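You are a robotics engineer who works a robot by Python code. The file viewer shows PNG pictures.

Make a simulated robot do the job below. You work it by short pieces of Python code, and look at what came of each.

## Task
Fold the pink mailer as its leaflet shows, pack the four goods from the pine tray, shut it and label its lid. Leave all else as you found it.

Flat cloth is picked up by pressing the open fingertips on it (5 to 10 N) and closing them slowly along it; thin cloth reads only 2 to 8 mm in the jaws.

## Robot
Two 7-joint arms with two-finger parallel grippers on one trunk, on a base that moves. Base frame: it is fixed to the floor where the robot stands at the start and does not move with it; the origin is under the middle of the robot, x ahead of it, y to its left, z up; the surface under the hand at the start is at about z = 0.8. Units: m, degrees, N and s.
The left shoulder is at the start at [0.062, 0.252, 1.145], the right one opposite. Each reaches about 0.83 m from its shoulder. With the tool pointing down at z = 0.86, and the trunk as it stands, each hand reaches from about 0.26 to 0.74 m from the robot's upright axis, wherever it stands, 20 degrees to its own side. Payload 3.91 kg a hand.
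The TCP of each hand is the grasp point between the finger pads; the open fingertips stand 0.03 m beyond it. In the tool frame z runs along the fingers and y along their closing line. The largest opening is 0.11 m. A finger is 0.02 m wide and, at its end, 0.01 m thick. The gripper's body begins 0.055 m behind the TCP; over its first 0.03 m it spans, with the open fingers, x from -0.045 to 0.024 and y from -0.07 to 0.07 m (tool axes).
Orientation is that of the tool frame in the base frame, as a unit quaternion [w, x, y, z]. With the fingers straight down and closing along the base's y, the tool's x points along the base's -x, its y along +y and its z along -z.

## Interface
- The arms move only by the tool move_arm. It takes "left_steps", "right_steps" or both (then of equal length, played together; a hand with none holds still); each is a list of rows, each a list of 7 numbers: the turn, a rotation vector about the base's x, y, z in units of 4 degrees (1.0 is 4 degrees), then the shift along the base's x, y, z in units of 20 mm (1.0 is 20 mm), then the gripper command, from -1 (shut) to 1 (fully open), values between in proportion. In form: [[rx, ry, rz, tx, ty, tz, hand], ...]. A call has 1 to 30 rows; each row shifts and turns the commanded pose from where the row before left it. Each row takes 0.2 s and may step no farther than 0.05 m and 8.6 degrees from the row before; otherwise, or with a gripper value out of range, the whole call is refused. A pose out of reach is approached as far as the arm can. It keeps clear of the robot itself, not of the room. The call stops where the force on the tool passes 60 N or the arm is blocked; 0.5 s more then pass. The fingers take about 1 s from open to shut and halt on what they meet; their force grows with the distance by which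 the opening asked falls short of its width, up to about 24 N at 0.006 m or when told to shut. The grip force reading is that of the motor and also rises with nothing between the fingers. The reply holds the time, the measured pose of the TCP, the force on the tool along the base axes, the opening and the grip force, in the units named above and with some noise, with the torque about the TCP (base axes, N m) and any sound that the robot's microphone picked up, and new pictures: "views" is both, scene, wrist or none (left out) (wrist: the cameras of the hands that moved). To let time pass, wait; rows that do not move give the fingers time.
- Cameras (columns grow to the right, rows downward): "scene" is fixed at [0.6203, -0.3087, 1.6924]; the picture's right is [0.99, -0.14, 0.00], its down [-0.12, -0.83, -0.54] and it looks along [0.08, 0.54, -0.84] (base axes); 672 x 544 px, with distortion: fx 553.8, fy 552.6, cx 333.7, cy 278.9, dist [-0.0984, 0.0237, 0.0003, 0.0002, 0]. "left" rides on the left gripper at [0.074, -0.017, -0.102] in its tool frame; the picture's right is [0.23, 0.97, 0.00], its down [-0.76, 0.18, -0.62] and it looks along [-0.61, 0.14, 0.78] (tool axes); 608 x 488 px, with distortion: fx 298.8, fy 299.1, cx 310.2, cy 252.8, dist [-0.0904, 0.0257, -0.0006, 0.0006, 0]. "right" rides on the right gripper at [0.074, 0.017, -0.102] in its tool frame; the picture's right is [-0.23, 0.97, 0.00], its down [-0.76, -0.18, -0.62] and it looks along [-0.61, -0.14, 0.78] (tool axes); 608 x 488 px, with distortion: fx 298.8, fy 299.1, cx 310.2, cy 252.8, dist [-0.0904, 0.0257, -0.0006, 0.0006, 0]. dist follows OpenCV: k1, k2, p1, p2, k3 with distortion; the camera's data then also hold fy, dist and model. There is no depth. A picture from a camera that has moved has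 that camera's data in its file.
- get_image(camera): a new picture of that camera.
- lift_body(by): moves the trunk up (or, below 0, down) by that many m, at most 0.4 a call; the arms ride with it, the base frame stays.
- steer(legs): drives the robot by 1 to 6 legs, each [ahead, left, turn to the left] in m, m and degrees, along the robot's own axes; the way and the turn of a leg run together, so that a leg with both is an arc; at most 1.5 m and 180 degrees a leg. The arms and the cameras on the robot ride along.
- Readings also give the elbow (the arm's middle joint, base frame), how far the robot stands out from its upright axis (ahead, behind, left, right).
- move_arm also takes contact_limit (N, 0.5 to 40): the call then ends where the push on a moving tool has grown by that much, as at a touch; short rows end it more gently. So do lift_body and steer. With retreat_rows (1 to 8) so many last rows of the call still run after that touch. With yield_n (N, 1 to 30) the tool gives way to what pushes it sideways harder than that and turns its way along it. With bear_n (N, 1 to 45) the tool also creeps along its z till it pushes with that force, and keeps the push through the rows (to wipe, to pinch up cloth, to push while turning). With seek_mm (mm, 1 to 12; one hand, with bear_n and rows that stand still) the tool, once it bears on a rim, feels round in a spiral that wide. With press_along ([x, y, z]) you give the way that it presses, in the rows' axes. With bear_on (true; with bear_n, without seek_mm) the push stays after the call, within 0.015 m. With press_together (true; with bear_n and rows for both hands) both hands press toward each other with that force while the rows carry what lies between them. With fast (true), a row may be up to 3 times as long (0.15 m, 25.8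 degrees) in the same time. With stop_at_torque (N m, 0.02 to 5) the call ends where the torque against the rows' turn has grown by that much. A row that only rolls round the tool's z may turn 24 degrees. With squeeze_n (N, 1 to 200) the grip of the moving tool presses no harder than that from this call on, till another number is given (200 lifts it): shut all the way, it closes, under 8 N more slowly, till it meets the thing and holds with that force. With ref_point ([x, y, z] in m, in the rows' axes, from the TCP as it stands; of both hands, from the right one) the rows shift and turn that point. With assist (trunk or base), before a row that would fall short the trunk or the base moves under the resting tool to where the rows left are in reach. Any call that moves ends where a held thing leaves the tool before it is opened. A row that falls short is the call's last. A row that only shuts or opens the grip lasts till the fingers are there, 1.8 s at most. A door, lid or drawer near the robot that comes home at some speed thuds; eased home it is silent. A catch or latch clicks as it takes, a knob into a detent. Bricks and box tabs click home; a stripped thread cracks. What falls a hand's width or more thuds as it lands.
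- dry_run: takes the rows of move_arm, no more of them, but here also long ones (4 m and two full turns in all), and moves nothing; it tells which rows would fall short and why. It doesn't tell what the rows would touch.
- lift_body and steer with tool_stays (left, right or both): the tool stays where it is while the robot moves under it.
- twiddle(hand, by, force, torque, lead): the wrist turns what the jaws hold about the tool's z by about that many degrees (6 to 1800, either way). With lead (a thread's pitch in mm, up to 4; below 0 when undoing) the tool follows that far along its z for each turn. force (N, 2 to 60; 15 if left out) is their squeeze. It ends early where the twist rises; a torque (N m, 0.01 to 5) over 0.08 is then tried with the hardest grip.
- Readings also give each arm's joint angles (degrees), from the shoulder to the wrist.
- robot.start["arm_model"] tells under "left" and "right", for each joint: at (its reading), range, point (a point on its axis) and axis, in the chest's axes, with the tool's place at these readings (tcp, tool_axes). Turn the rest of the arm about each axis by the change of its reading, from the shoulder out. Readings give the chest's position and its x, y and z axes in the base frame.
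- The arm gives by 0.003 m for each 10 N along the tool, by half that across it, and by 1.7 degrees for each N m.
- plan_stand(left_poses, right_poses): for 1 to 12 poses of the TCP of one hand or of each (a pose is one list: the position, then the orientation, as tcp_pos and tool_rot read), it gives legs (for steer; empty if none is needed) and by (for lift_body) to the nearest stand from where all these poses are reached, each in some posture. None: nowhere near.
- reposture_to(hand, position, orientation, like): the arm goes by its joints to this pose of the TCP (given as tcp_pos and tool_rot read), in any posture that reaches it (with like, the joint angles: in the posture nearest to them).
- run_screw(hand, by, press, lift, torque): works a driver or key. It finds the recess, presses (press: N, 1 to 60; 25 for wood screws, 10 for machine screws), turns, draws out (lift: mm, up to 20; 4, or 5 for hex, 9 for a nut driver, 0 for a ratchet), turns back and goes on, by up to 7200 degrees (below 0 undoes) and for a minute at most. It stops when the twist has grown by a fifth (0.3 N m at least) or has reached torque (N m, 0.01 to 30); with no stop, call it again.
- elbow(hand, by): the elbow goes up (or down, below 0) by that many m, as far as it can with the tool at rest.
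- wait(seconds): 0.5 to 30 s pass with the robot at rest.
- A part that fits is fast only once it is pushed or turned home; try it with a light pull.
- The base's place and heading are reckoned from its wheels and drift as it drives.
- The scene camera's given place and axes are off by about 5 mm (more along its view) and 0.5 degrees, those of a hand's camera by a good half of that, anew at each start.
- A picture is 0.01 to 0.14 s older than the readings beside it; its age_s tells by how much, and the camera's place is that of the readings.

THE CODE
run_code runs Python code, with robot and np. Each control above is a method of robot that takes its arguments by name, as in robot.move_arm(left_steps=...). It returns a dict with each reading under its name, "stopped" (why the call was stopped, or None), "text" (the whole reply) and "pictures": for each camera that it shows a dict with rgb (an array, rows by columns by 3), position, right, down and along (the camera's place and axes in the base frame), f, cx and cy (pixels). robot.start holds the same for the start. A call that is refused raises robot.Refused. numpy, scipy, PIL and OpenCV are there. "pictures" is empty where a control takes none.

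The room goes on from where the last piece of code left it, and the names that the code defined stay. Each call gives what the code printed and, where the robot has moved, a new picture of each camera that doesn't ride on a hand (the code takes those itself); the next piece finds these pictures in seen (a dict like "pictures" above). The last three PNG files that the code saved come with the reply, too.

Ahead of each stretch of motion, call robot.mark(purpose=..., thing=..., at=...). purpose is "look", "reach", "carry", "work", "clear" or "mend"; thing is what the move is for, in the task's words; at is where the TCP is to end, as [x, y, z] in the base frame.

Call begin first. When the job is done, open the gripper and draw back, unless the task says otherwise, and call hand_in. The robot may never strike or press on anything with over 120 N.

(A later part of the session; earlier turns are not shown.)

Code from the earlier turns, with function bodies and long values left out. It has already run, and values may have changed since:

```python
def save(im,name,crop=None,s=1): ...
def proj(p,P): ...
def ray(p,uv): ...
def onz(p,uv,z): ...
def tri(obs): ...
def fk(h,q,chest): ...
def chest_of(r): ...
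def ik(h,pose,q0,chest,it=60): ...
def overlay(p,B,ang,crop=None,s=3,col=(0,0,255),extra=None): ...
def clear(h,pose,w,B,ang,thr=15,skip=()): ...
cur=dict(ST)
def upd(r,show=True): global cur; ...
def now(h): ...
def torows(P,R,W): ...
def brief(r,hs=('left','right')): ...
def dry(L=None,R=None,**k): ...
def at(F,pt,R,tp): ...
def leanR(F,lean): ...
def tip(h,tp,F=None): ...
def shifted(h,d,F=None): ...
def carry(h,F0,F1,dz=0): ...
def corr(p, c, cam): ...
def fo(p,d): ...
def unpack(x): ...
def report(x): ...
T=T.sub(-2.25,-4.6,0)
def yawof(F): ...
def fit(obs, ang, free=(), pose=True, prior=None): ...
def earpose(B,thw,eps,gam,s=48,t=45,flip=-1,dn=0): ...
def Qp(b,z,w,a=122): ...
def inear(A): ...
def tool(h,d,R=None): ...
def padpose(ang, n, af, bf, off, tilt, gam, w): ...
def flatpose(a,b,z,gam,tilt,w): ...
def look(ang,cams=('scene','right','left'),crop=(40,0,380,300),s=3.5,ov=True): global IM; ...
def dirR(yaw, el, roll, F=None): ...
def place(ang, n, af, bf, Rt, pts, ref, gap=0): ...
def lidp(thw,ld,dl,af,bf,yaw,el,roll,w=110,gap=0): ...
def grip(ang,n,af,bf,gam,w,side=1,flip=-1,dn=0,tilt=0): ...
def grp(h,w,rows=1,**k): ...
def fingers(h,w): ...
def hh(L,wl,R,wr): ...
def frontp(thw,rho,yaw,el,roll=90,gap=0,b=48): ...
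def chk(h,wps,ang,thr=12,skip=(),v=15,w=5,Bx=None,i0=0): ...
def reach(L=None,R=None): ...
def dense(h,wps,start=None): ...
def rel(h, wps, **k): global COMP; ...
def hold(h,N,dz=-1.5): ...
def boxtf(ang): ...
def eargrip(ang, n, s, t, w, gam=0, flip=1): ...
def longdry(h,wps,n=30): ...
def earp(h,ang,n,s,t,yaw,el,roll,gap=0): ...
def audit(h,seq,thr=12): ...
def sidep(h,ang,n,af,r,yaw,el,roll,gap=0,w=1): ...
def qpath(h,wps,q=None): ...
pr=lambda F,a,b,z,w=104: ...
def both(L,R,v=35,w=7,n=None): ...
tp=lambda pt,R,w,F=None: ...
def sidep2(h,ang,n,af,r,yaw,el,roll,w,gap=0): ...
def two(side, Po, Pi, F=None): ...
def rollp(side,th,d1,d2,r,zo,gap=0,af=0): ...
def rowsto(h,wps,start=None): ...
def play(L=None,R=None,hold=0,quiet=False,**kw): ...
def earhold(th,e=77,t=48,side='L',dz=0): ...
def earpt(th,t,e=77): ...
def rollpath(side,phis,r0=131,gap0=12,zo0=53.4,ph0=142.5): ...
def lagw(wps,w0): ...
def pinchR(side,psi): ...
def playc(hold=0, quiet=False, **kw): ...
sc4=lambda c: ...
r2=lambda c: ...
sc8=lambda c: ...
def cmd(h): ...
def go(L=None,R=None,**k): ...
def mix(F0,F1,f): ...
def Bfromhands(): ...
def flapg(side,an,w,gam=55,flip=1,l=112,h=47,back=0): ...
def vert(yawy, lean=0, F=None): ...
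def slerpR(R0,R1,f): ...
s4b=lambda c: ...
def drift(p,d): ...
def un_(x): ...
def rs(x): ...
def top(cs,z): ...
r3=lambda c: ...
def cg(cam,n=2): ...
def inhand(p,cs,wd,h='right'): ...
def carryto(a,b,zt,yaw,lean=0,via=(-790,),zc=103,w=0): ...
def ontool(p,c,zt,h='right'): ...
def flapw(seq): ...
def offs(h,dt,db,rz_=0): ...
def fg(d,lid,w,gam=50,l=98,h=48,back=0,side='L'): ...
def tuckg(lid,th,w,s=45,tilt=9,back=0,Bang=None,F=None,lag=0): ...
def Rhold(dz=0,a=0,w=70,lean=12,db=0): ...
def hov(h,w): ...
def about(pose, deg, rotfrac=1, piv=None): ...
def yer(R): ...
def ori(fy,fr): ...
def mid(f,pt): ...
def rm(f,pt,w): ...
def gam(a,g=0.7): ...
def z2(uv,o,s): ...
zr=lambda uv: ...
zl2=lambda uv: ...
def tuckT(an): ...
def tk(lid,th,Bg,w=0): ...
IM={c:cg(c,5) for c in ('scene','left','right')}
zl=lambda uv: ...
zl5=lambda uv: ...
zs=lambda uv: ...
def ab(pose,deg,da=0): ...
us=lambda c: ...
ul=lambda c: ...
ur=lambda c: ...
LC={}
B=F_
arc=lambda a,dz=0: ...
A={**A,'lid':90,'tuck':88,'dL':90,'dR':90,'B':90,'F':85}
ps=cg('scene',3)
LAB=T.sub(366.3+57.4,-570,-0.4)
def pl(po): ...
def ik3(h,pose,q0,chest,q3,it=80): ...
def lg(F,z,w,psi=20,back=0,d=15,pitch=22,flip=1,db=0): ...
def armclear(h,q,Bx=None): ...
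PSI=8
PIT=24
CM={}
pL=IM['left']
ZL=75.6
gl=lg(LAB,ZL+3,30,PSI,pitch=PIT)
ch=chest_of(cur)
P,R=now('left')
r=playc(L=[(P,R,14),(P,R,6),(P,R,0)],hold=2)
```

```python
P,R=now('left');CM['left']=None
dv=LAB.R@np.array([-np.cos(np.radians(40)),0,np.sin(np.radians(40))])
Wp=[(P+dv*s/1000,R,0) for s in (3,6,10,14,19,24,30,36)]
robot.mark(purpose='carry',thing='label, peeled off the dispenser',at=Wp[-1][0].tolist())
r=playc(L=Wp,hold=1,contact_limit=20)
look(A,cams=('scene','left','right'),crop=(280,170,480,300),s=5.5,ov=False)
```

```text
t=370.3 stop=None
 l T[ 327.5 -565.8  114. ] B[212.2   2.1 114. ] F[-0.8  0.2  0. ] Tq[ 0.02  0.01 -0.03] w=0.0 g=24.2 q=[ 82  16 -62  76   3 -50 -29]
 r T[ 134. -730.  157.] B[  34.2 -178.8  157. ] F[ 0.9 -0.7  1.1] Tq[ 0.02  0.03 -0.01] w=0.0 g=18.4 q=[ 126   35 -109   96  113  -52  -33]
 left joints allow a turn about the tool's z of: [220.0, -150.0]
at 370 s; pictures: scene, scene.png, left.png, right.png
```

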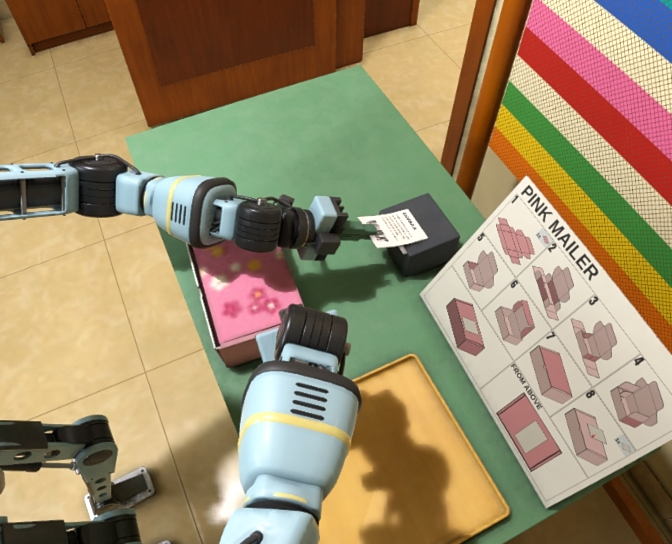

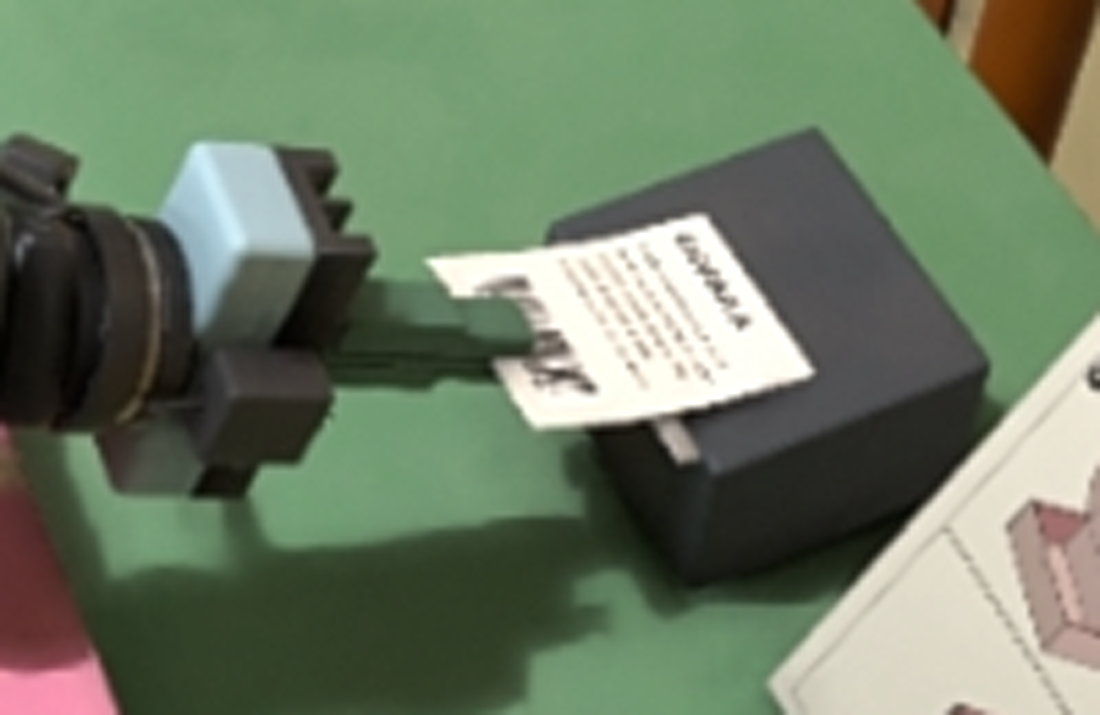

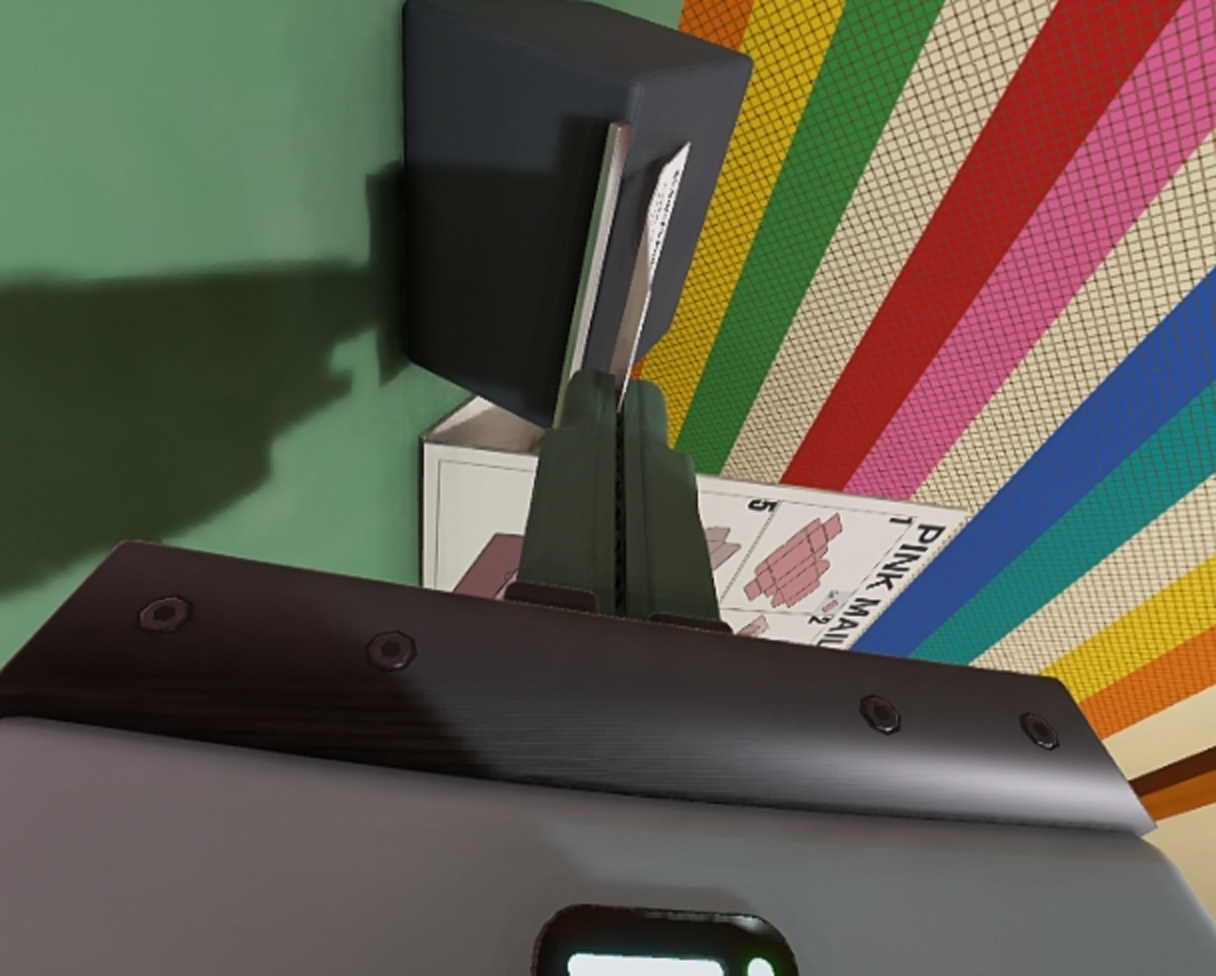

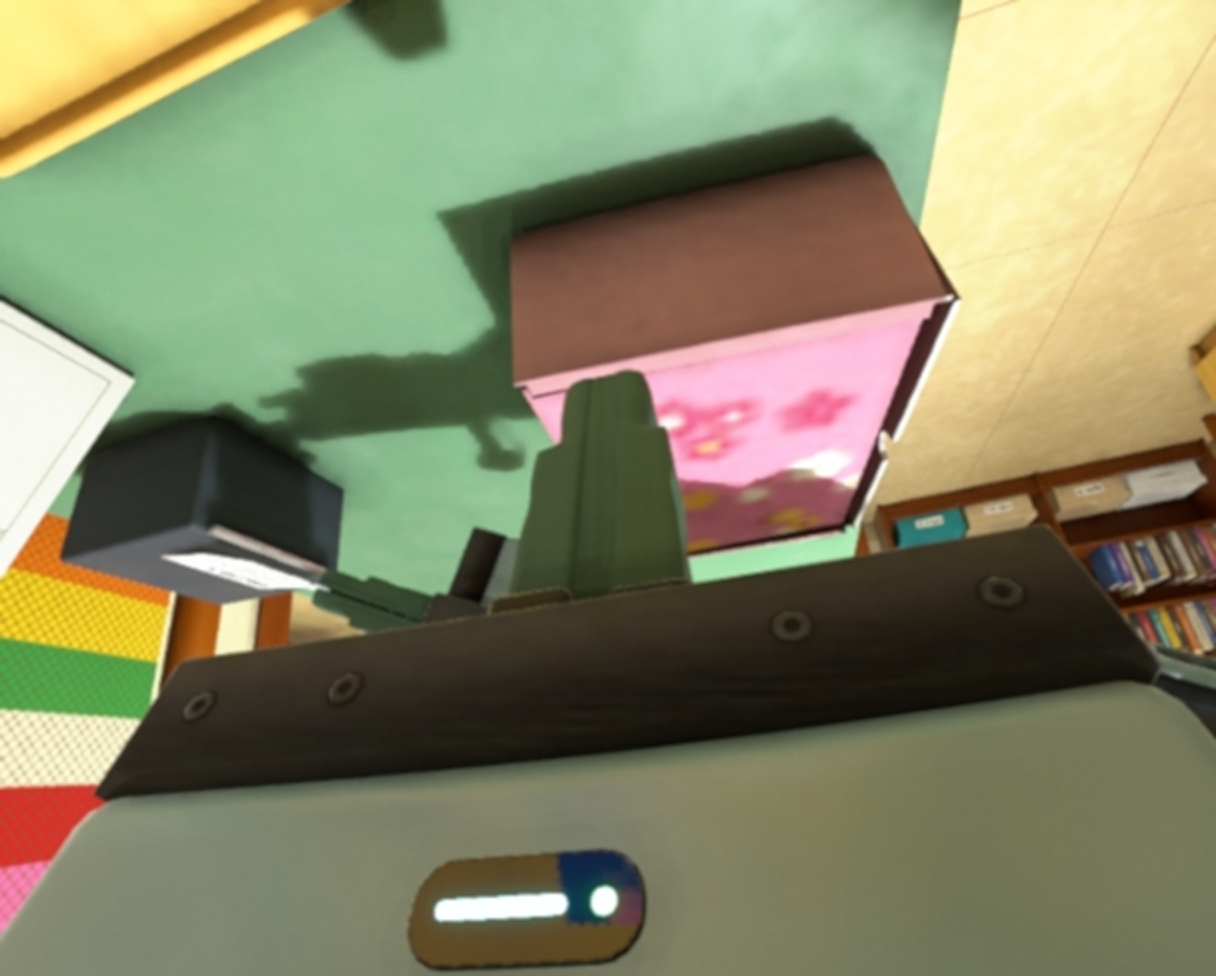

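```python
pS=cg('scene',5);IM['scene']=pS;IM['right']=cg('right',4)
u5=lambda c:(np.array(c)+.5)/5.5+(280,170)-.5
P,R=now('left')
def onpad(p,uv):
    d=ray(p,uv)[0];t=((P-p['position'])@R[:,1])/(d@R[:,1]);return p['position']+t*d
FLh,FRh=onpad(pS,u5((427,259))),onpad(pS,u5((533,428)))
BLh,BRh=onz(pS,np.array([u5((705,213)),u5((816,373))]),0.8765)
print(T.inv(np.array([FLh,FRh,BLh,BRh])).round(1));print(((np.array([FLh,FRh])-P)@R*1000).round(1))
print('yaw',np.degrees(np.arctan2(*(T.inv(BLh)+T.inv(BRh)-T.inv(FLh)-T.inv(FRh))[1::-1])), 'tip',T.inv(P+R[:,2]*.03).round(1))
save(pS,'scene.png',(170,230,320,380),7)
save(overlay(IM['right'],B,A,(240,60,500,290),4.5),'right.png')
```

```text
[[ 342.1 -529.9  107.6]
 [ 341.5 -605.9  107.6]
 [ 451.4 -530.8   76.5]
 [ 450.5 -607.4   76.5]]
[[ 37.8   0.   10.6]
 [-37.4  -0.   21.1]]
yaw -0.6356791874062555 tip [ 354.6 -570.2  101.9]
at 370 s; pictures: scene.png, right.png
```

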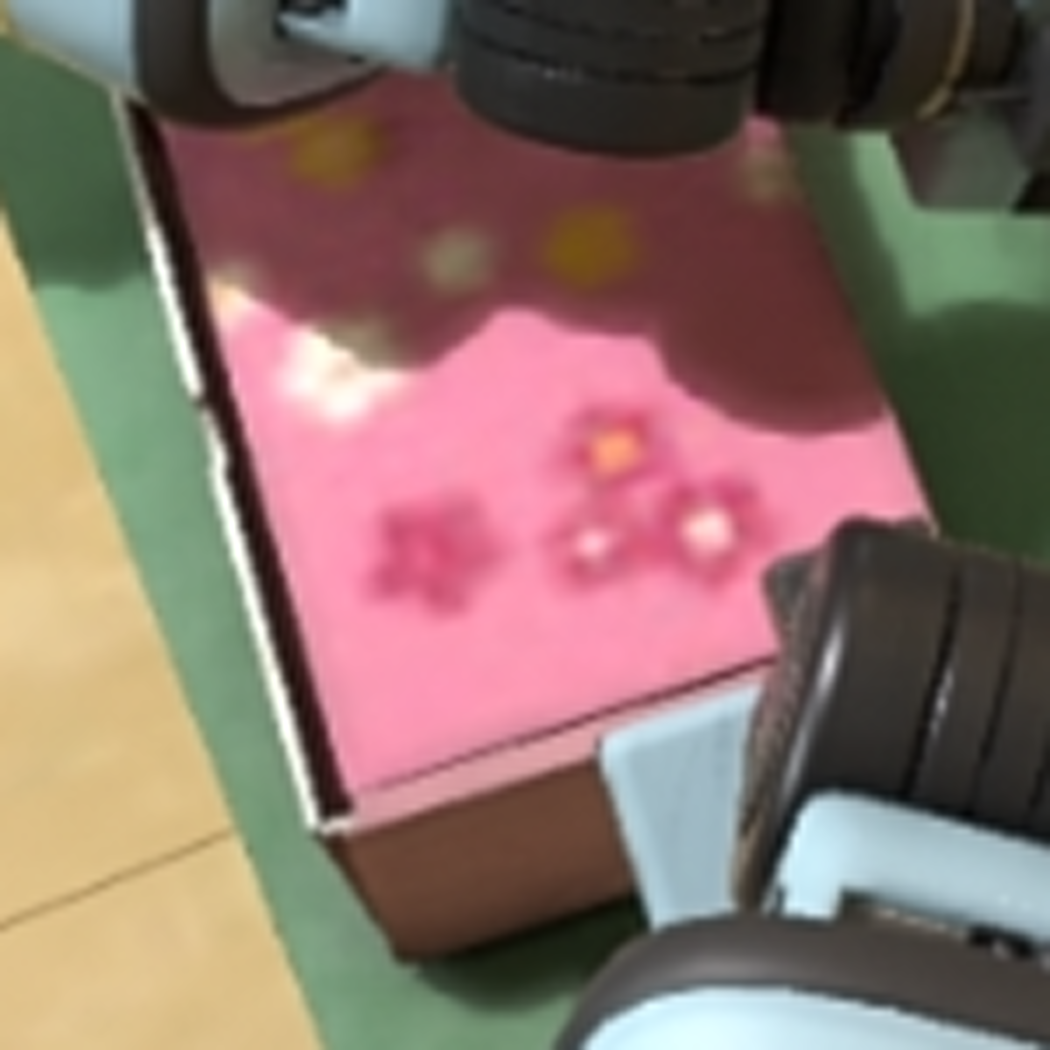

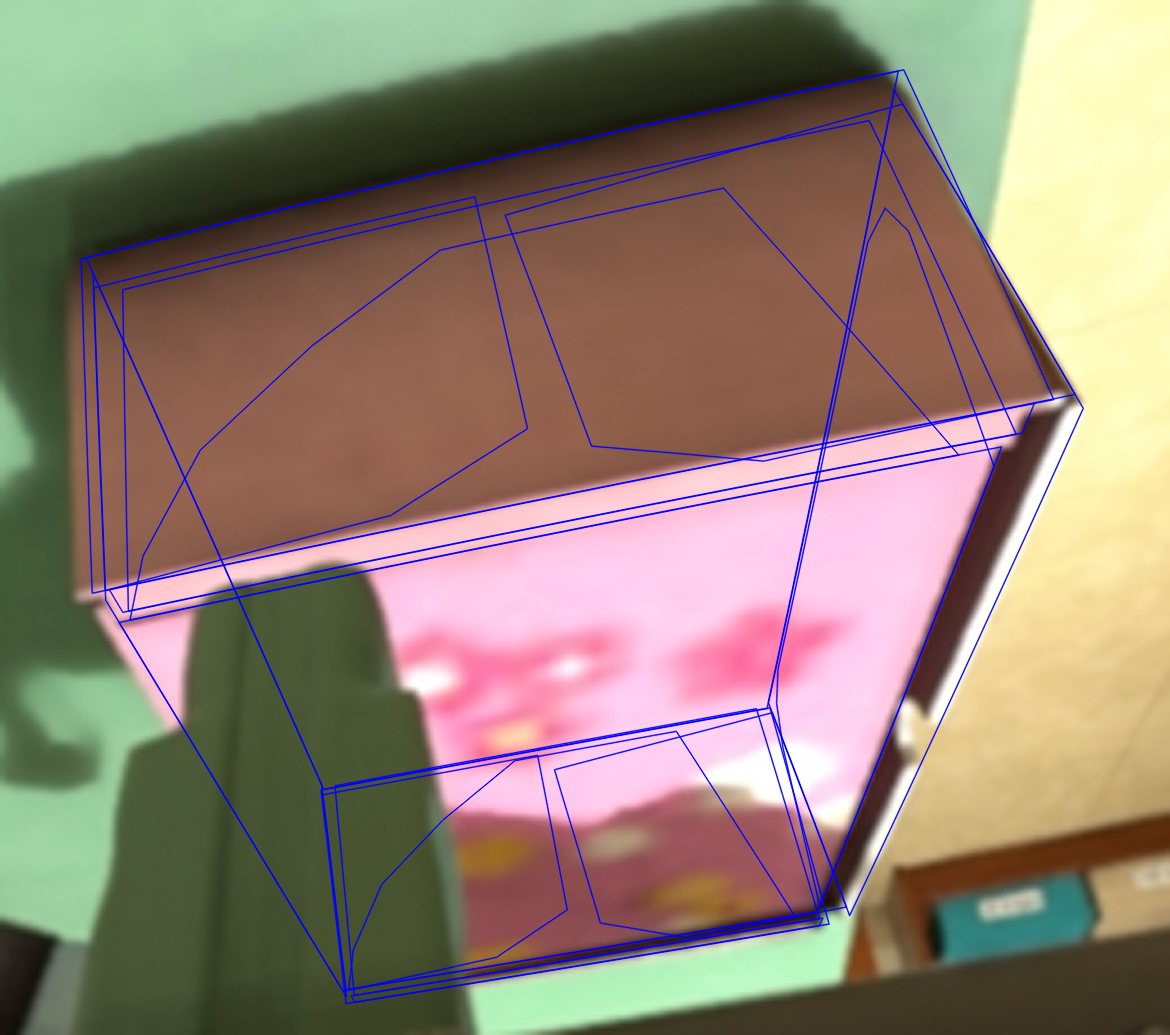

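```python
B=T.sub(117,-548.9,-5.1);TG=B.sub(1.5,-19.5,0.2)
def lt(F,z,pitch,w=0,back=0,da=0): return lg(F.sub(da,0,0),z,w,PSI,back=back,d=14,pitch=pitch)
def fr(u,v,yaw): return T.sub(u+43.4,v,yaw)
uT,vT,_=T.inv(TG.p((-43.4,0,0)));print(uT,vT)
hover=lt(TG,113,10,da=1.5)
WL=[lt(fr(340,-570,-.4),124,23),lt(fr(275,-568,-1.5),141,19),lt(fr(180,-566,-3.3),146,14),lt(fr(108,-565,-4.6),137,11),lt(TG,121,10,da=6),hover]
CM['left']=None
chk('left',WL,A,thr=22);print(both(WL,[(*now('right'),0)],25,5));ok=reach(WL,None)
q=cur['left_joint angles']
for po in WL:
    q,e=ik('left',po,q,ch,60);print('  ',q.round().astype(int),round(e),armclear('left',q))
if ok:
    robot.mark(purpose='carry',thing='label',at=hover[0].tolist())
    r=go(L=WL,v=20,w=5,hold=3)
    look(A,crop=(160,190,340,380),s=5.5,ov=False)
```

```text
73.5192369545353 -564.7490477566477
left 25 {'body:F': (19, 19)}
hh [128, 126, 124, 121, 117, 114, 114, 118, 125, 135, 136, 137, 139, 142, 145]
114
every row is in reach
   [ 81  18 -62  82   3 -53 -28] 0 (113, 186)
   [ 76  25 -62 100  -4 -61 -25] 0 (116, 179)
   [ 66  31 -64 120 -15 -68 -22] 0 (134, 184)
   [ 58  35 -66 131 -27 -72 -20] 0 (170, 201)
   [ 52  35 -68 133 -34 -72 -20] 0 (185, 206)
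   [ 50  35 -68 133 -36 -70 -20] 0 (186, 203)
t=374.7 stop=None
 l T[  44.6 -558.   116.9] B[-71.3 -15.5 116.9] F[-0.5 -0.1 -0.3] Tq[-0.01 -0.01 -0.06] w=0.0 g=23.9 q=[ 53  36 -71 133 -36 -72 -17]
 r T[ 134. -730.  157.] B[  33.1 -178.9  157. ] F[-0.1 -0.4 -0.3] Tq[ 0.02  0.01 -0.02] w=0.0 g=18.5 q=[ 126   35 -109   96  113  -52  -33]
 left joints allow a turn about the tool's z of: [220.0, -180.0]
at 375 s; pictures: scene, scene.png, right.png, left.png
```

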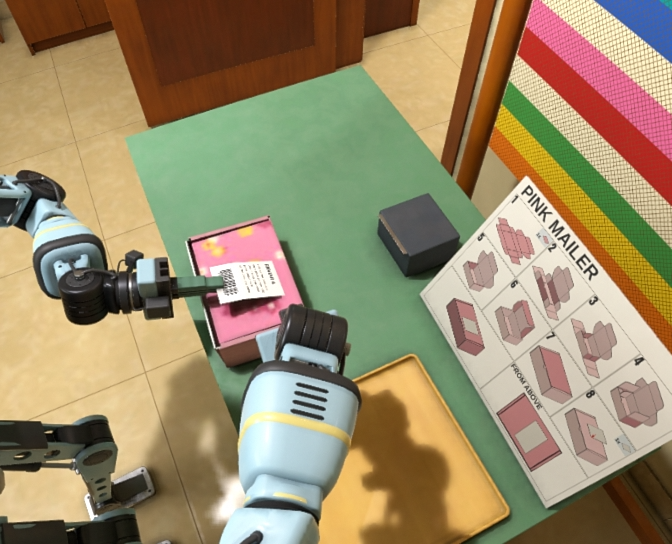

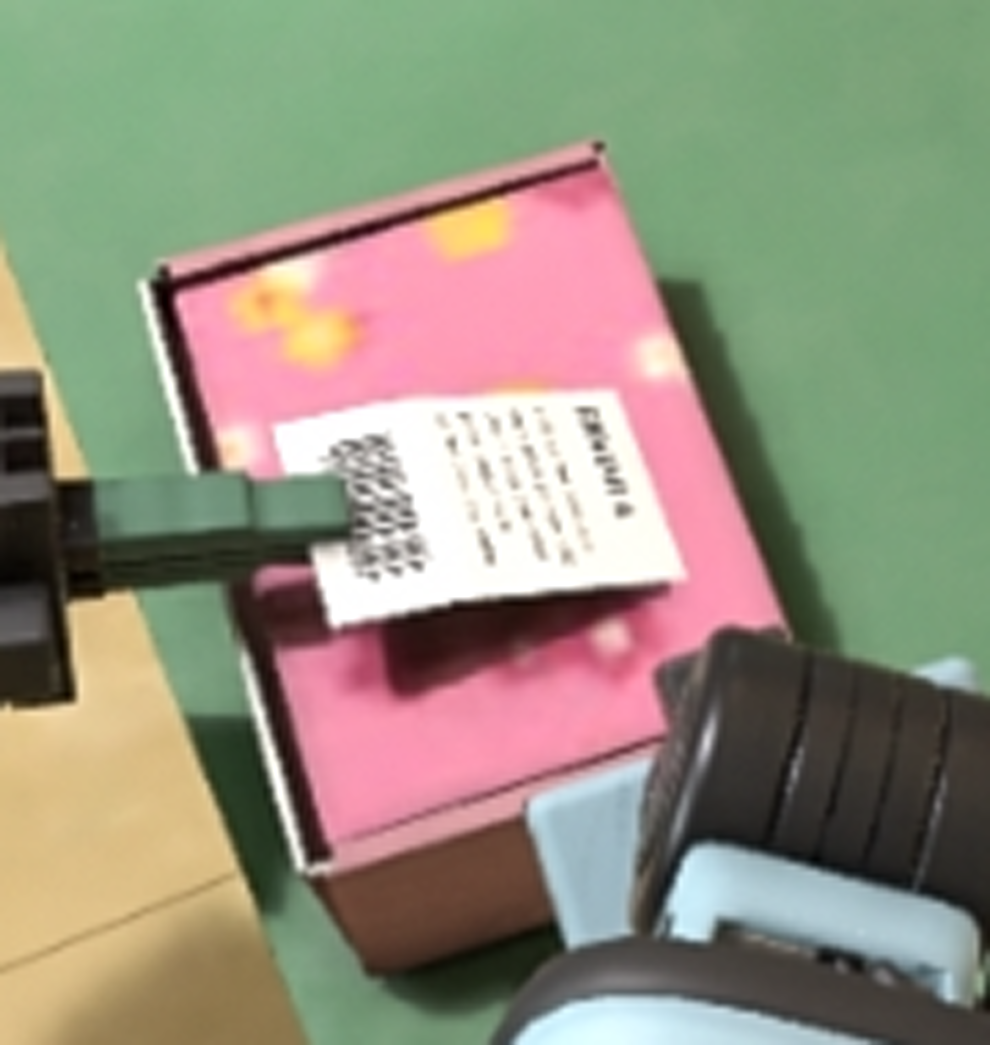

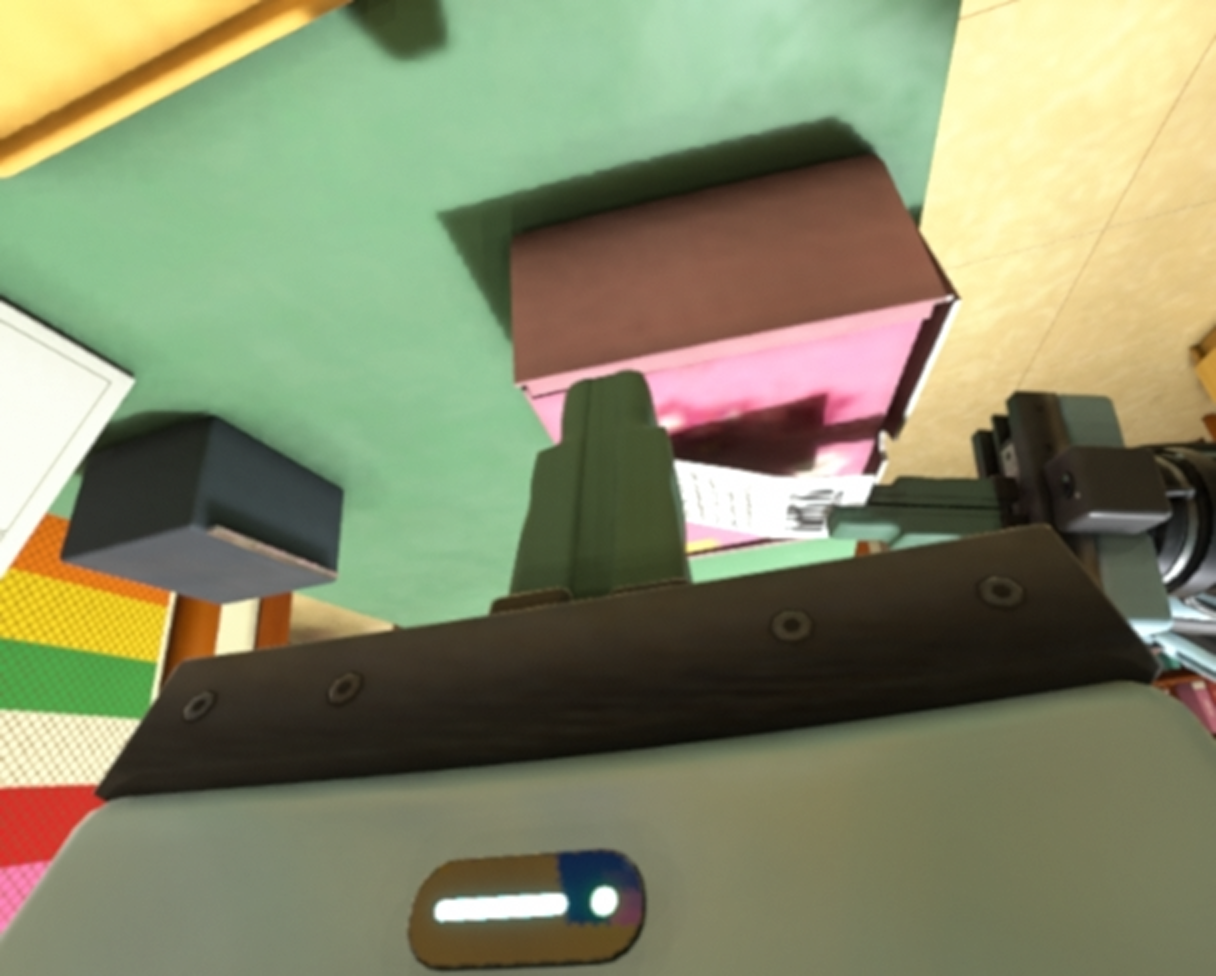

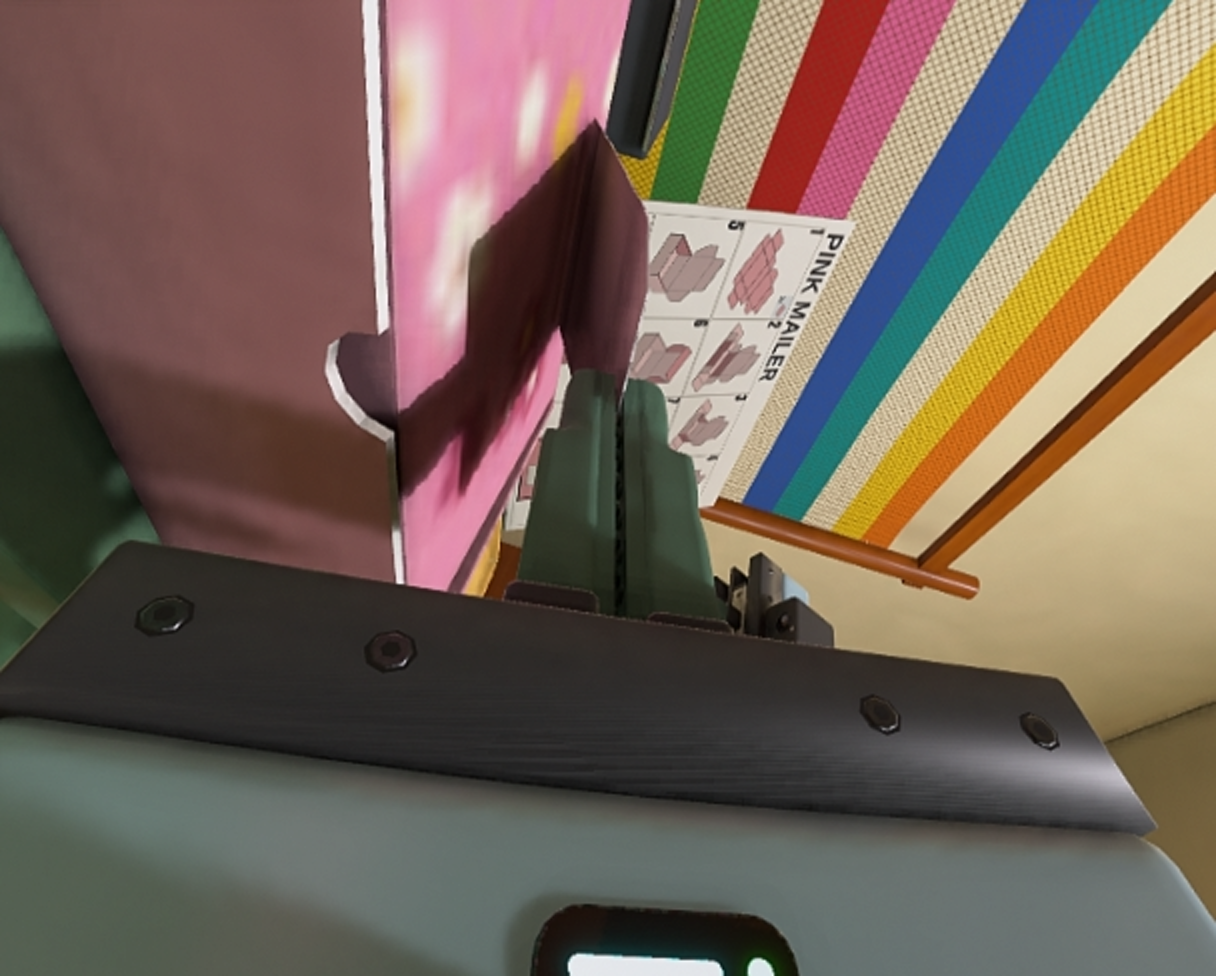

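```python
pS=cg('scene',6)
u5=lambda c:(np.array(c)+.5)/5.5+(160,190)-.5
for n,c,z in (('lidFL',(178,293),79.5),('lidBL',(607,168),79.5),('lidFR',(335,843),79.5),('wallBL',(600,140),80.5),('fwL',(141,281),79),('fwR',(300,870),79),('backedge',(790,630),79),('labBL',(613,391),80),('labBR',(686,577),80)):
    print(n,B.inv(onz(pS,np.array([u5(c)]),0.8+z/1000)[0]).round(1))
P,R=now('left');print(B.inv(np.array([onpad(pS,u5((275,427))),onpad(pS,u5((330,626)))])).round(1),tip('left',(0,0,30)).round(1))
X,res=tri([(pS,u5((613,391))),(IM['left'],r2((596,119)))]);print(B.inv(X).round(1),res)
save(gam(IM['left']['rgb'],.55),'left.png',(200,30,350,230),5)
save(pS,'scene.png',(430,370,590,490),7)
```

```text
lidFL [-74.  108.3  79.5]
lidBL [ 75.6 108.9  79.5]
lidFR [ -74.3 -107.6   79.5]
wallBL [ 76.7 120.7  80.5]
fwL [-84.7 118.   79. ]
fwR [ -86.3 -112.4   79. ]
backedge [ 75.9 -84.9  79. ]
labBL [50.7 19.2 80. ]
labBR [ 51.5 -56.1  80. ]
[[-55.3  19.1 114.3]
 [-56.6 -56.2 114.2]] [-42.  -19.6 111.8]
[50.4 18.3 80.9] [array([0. , 0.2]), array([ 0.4, -0.4])]
at 375 s; pictures: left.png, scene.png
```

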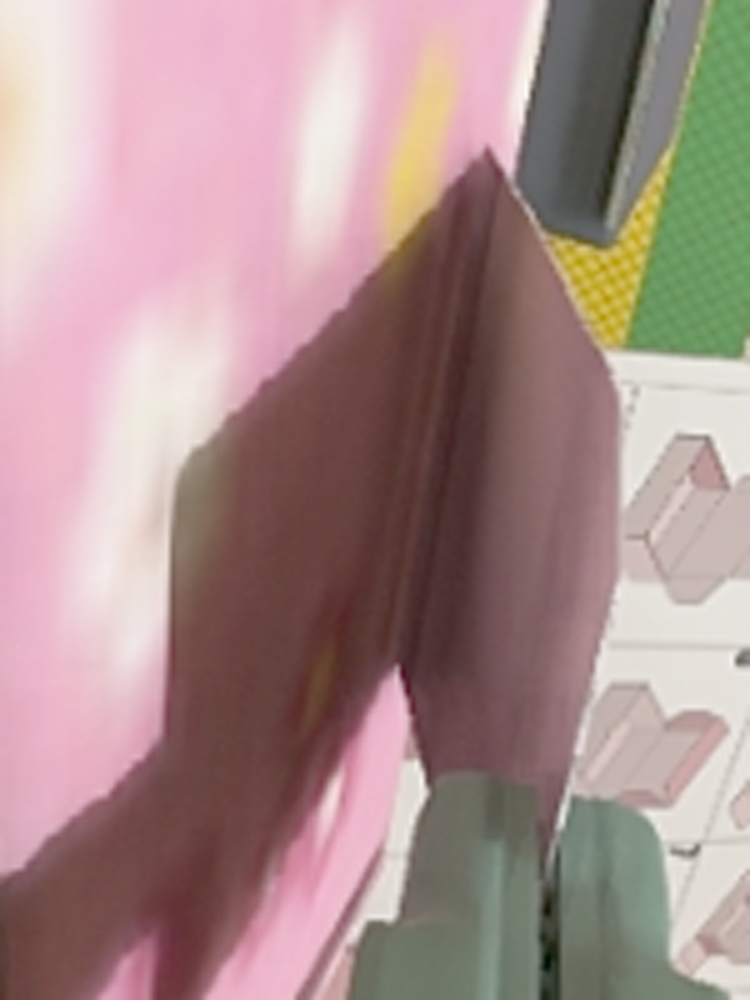

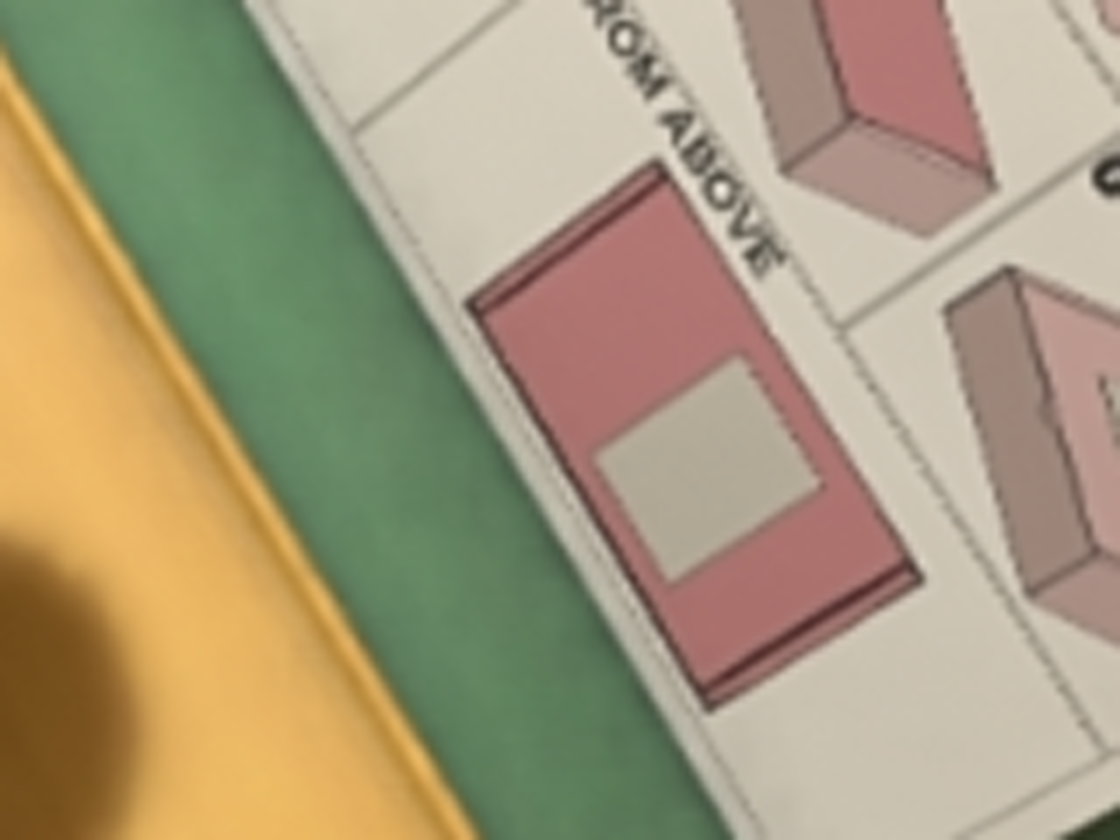

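```python
WL=[lt(TG,107,12,da=2),lt(TG,101,14,da=2.4),lt(TG,95.5,16,da=2.6)]
print(clear('left',WL[-1][:2],0,B,A,12))
robot.mark(purpose='carry',thing='label',at=WL[-1][0].tolist())
r=go(L=WL,n=6,hold=2,contact_limit=5)
look(A,crop=(160,190,340,380),s=5.5,ov=False);print(tip('left',(0,0,30)).round(1))
```

```text
{'f-:lid': 7, 'f-:tuck': 11}
t=376.5 stop=None
 l T[  47.1 -557.6  104.2] B[-68.9 -14.9 104.2] F[-0.7 -0.8  0.7] Tq[-0.    0.04 -0.02] w=0.0 g=24.7 q=[ 54  35 -70 132 -29 -74 -19]
 r T[ 134.  -729.9  157. ] B[  33.  -178.8  157. ] F[-0.6  1.4  0.1] Tq[ 0.02 -0.01  0.  ] w=0.0 g=18.4 q=[ 126   35 -109   96  113  -52  -33]
 left joints allow a turn about the tool's z of: [220.0, -170.0]
[-40.3 -19.   96.1]
at 377 s; pictures: scene, scene.png, right.png, left.png
```

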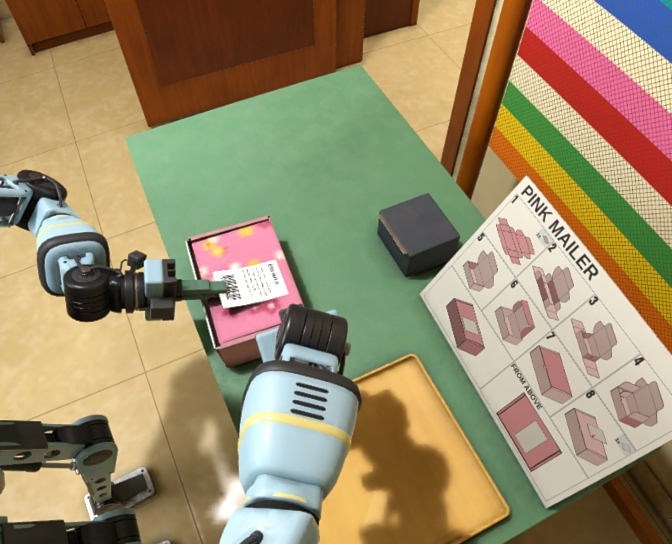

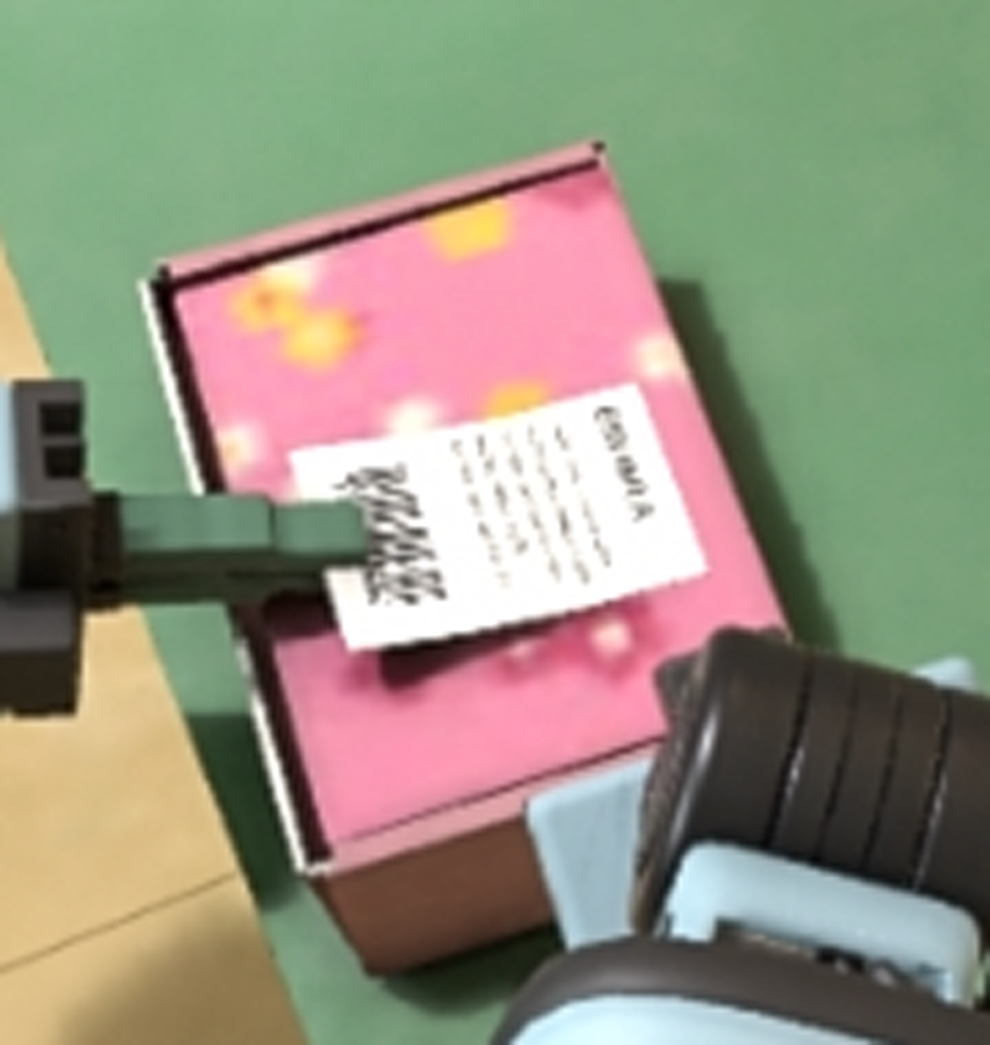

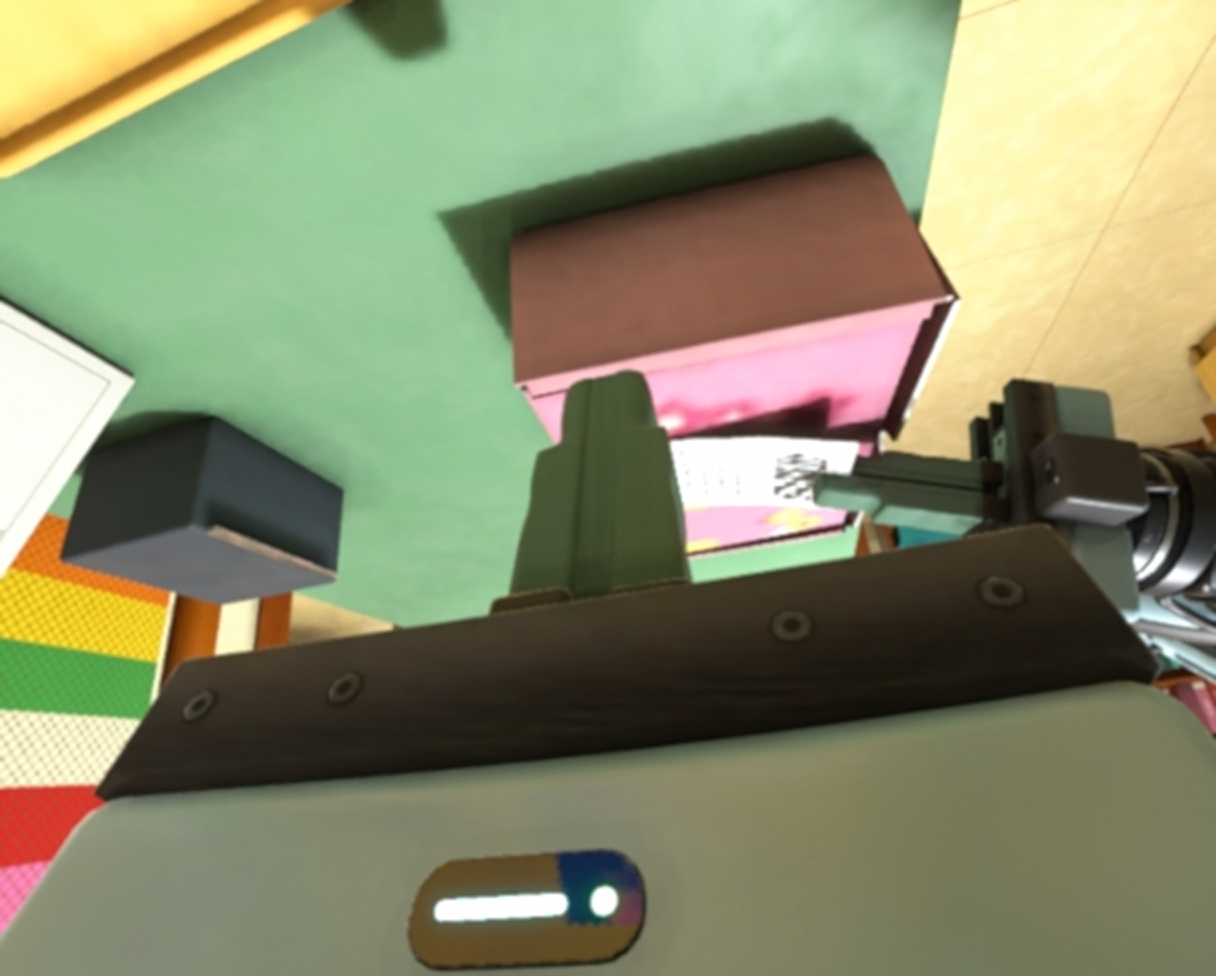

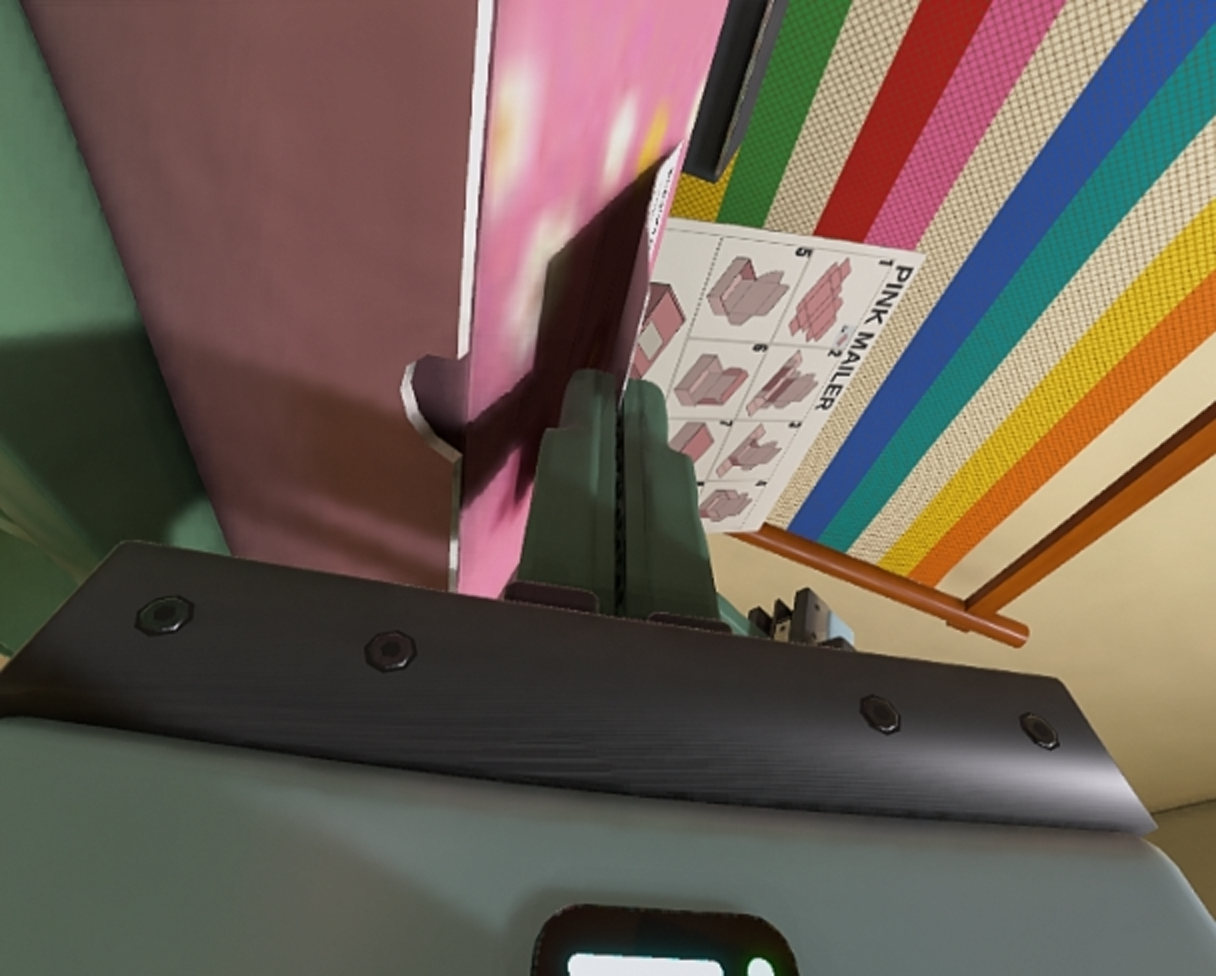

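```python
print(B.inv(onz(IM['scene'],np.array([u5((636,383)),u5((708,569))]),0.880)).round(1))
Rv=B.rot((0,0,-1),(-1,0,0));Rp_=now('right')[1]
WR=[tp((37,-110,122),slerpR(Rp_,Rv,.4),0),tp((40,-50,106),slerpR(Rp_,Rv,.88),0),tp((41,-23,93),Rv,0),tp((41,-19.5,85),Rv,0)]
CM['right']=None;print(both([(*now('left'),0)],WR,25,6));ok=reach(None,WR)
if ok:
    robot.mark(purpose='reach',thing='label, far end on the lid',at=WR[-1][0].tolist())
    r=go(R=WR,v=20,w=5,quiet=True)
    robot.mark(purpose='work',thing='label, far end on the lid',at=tp((41,-19.5,79),Rv,0)[0].tolist())
    r=go(R=[tp((41,-19.5,81),Rv,0)],n=1,hold=4,bear_n=10,press_along=[0,0,-1],bear_on=True)
    print(tip('right',(0,0,30)).round(1))
    look(A,cams=('right','left'),ov=False)
```

```text
[[ 58.6  19.7  80. ]
 [ 58.9 -55.7  80. ]]
hh [140, 126, 109, 94, 81, 72, 68, 64, 63]
63
every row is in reach
t=380.2 stop=None
 l T[  47.2 -557.5  103.8] B[-68.8 -14.8 103.8] F[ 1.8  0.2 -0.5] Tq[-0.01  0.    0.01] w=0.0 g=23.8 q=[ 54  35 -70 132 -29 -74 -19]
 r T[ 157.1 -571.2  109.3] B[ 41.9 -18.7 109.3] F[-1.1 -1.9 10.3] Tq[-0.08  0.02  0.  ] w=0.0 g=18.3 q=[ 123   -9 -115   55  111  -73  -26]
 right joints allow a turn about the tool's z of: [160.0, -140.0]
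[ 41.9 -18.6  79.3]
at 380 s; pictures: scene, right.png, left.png
```

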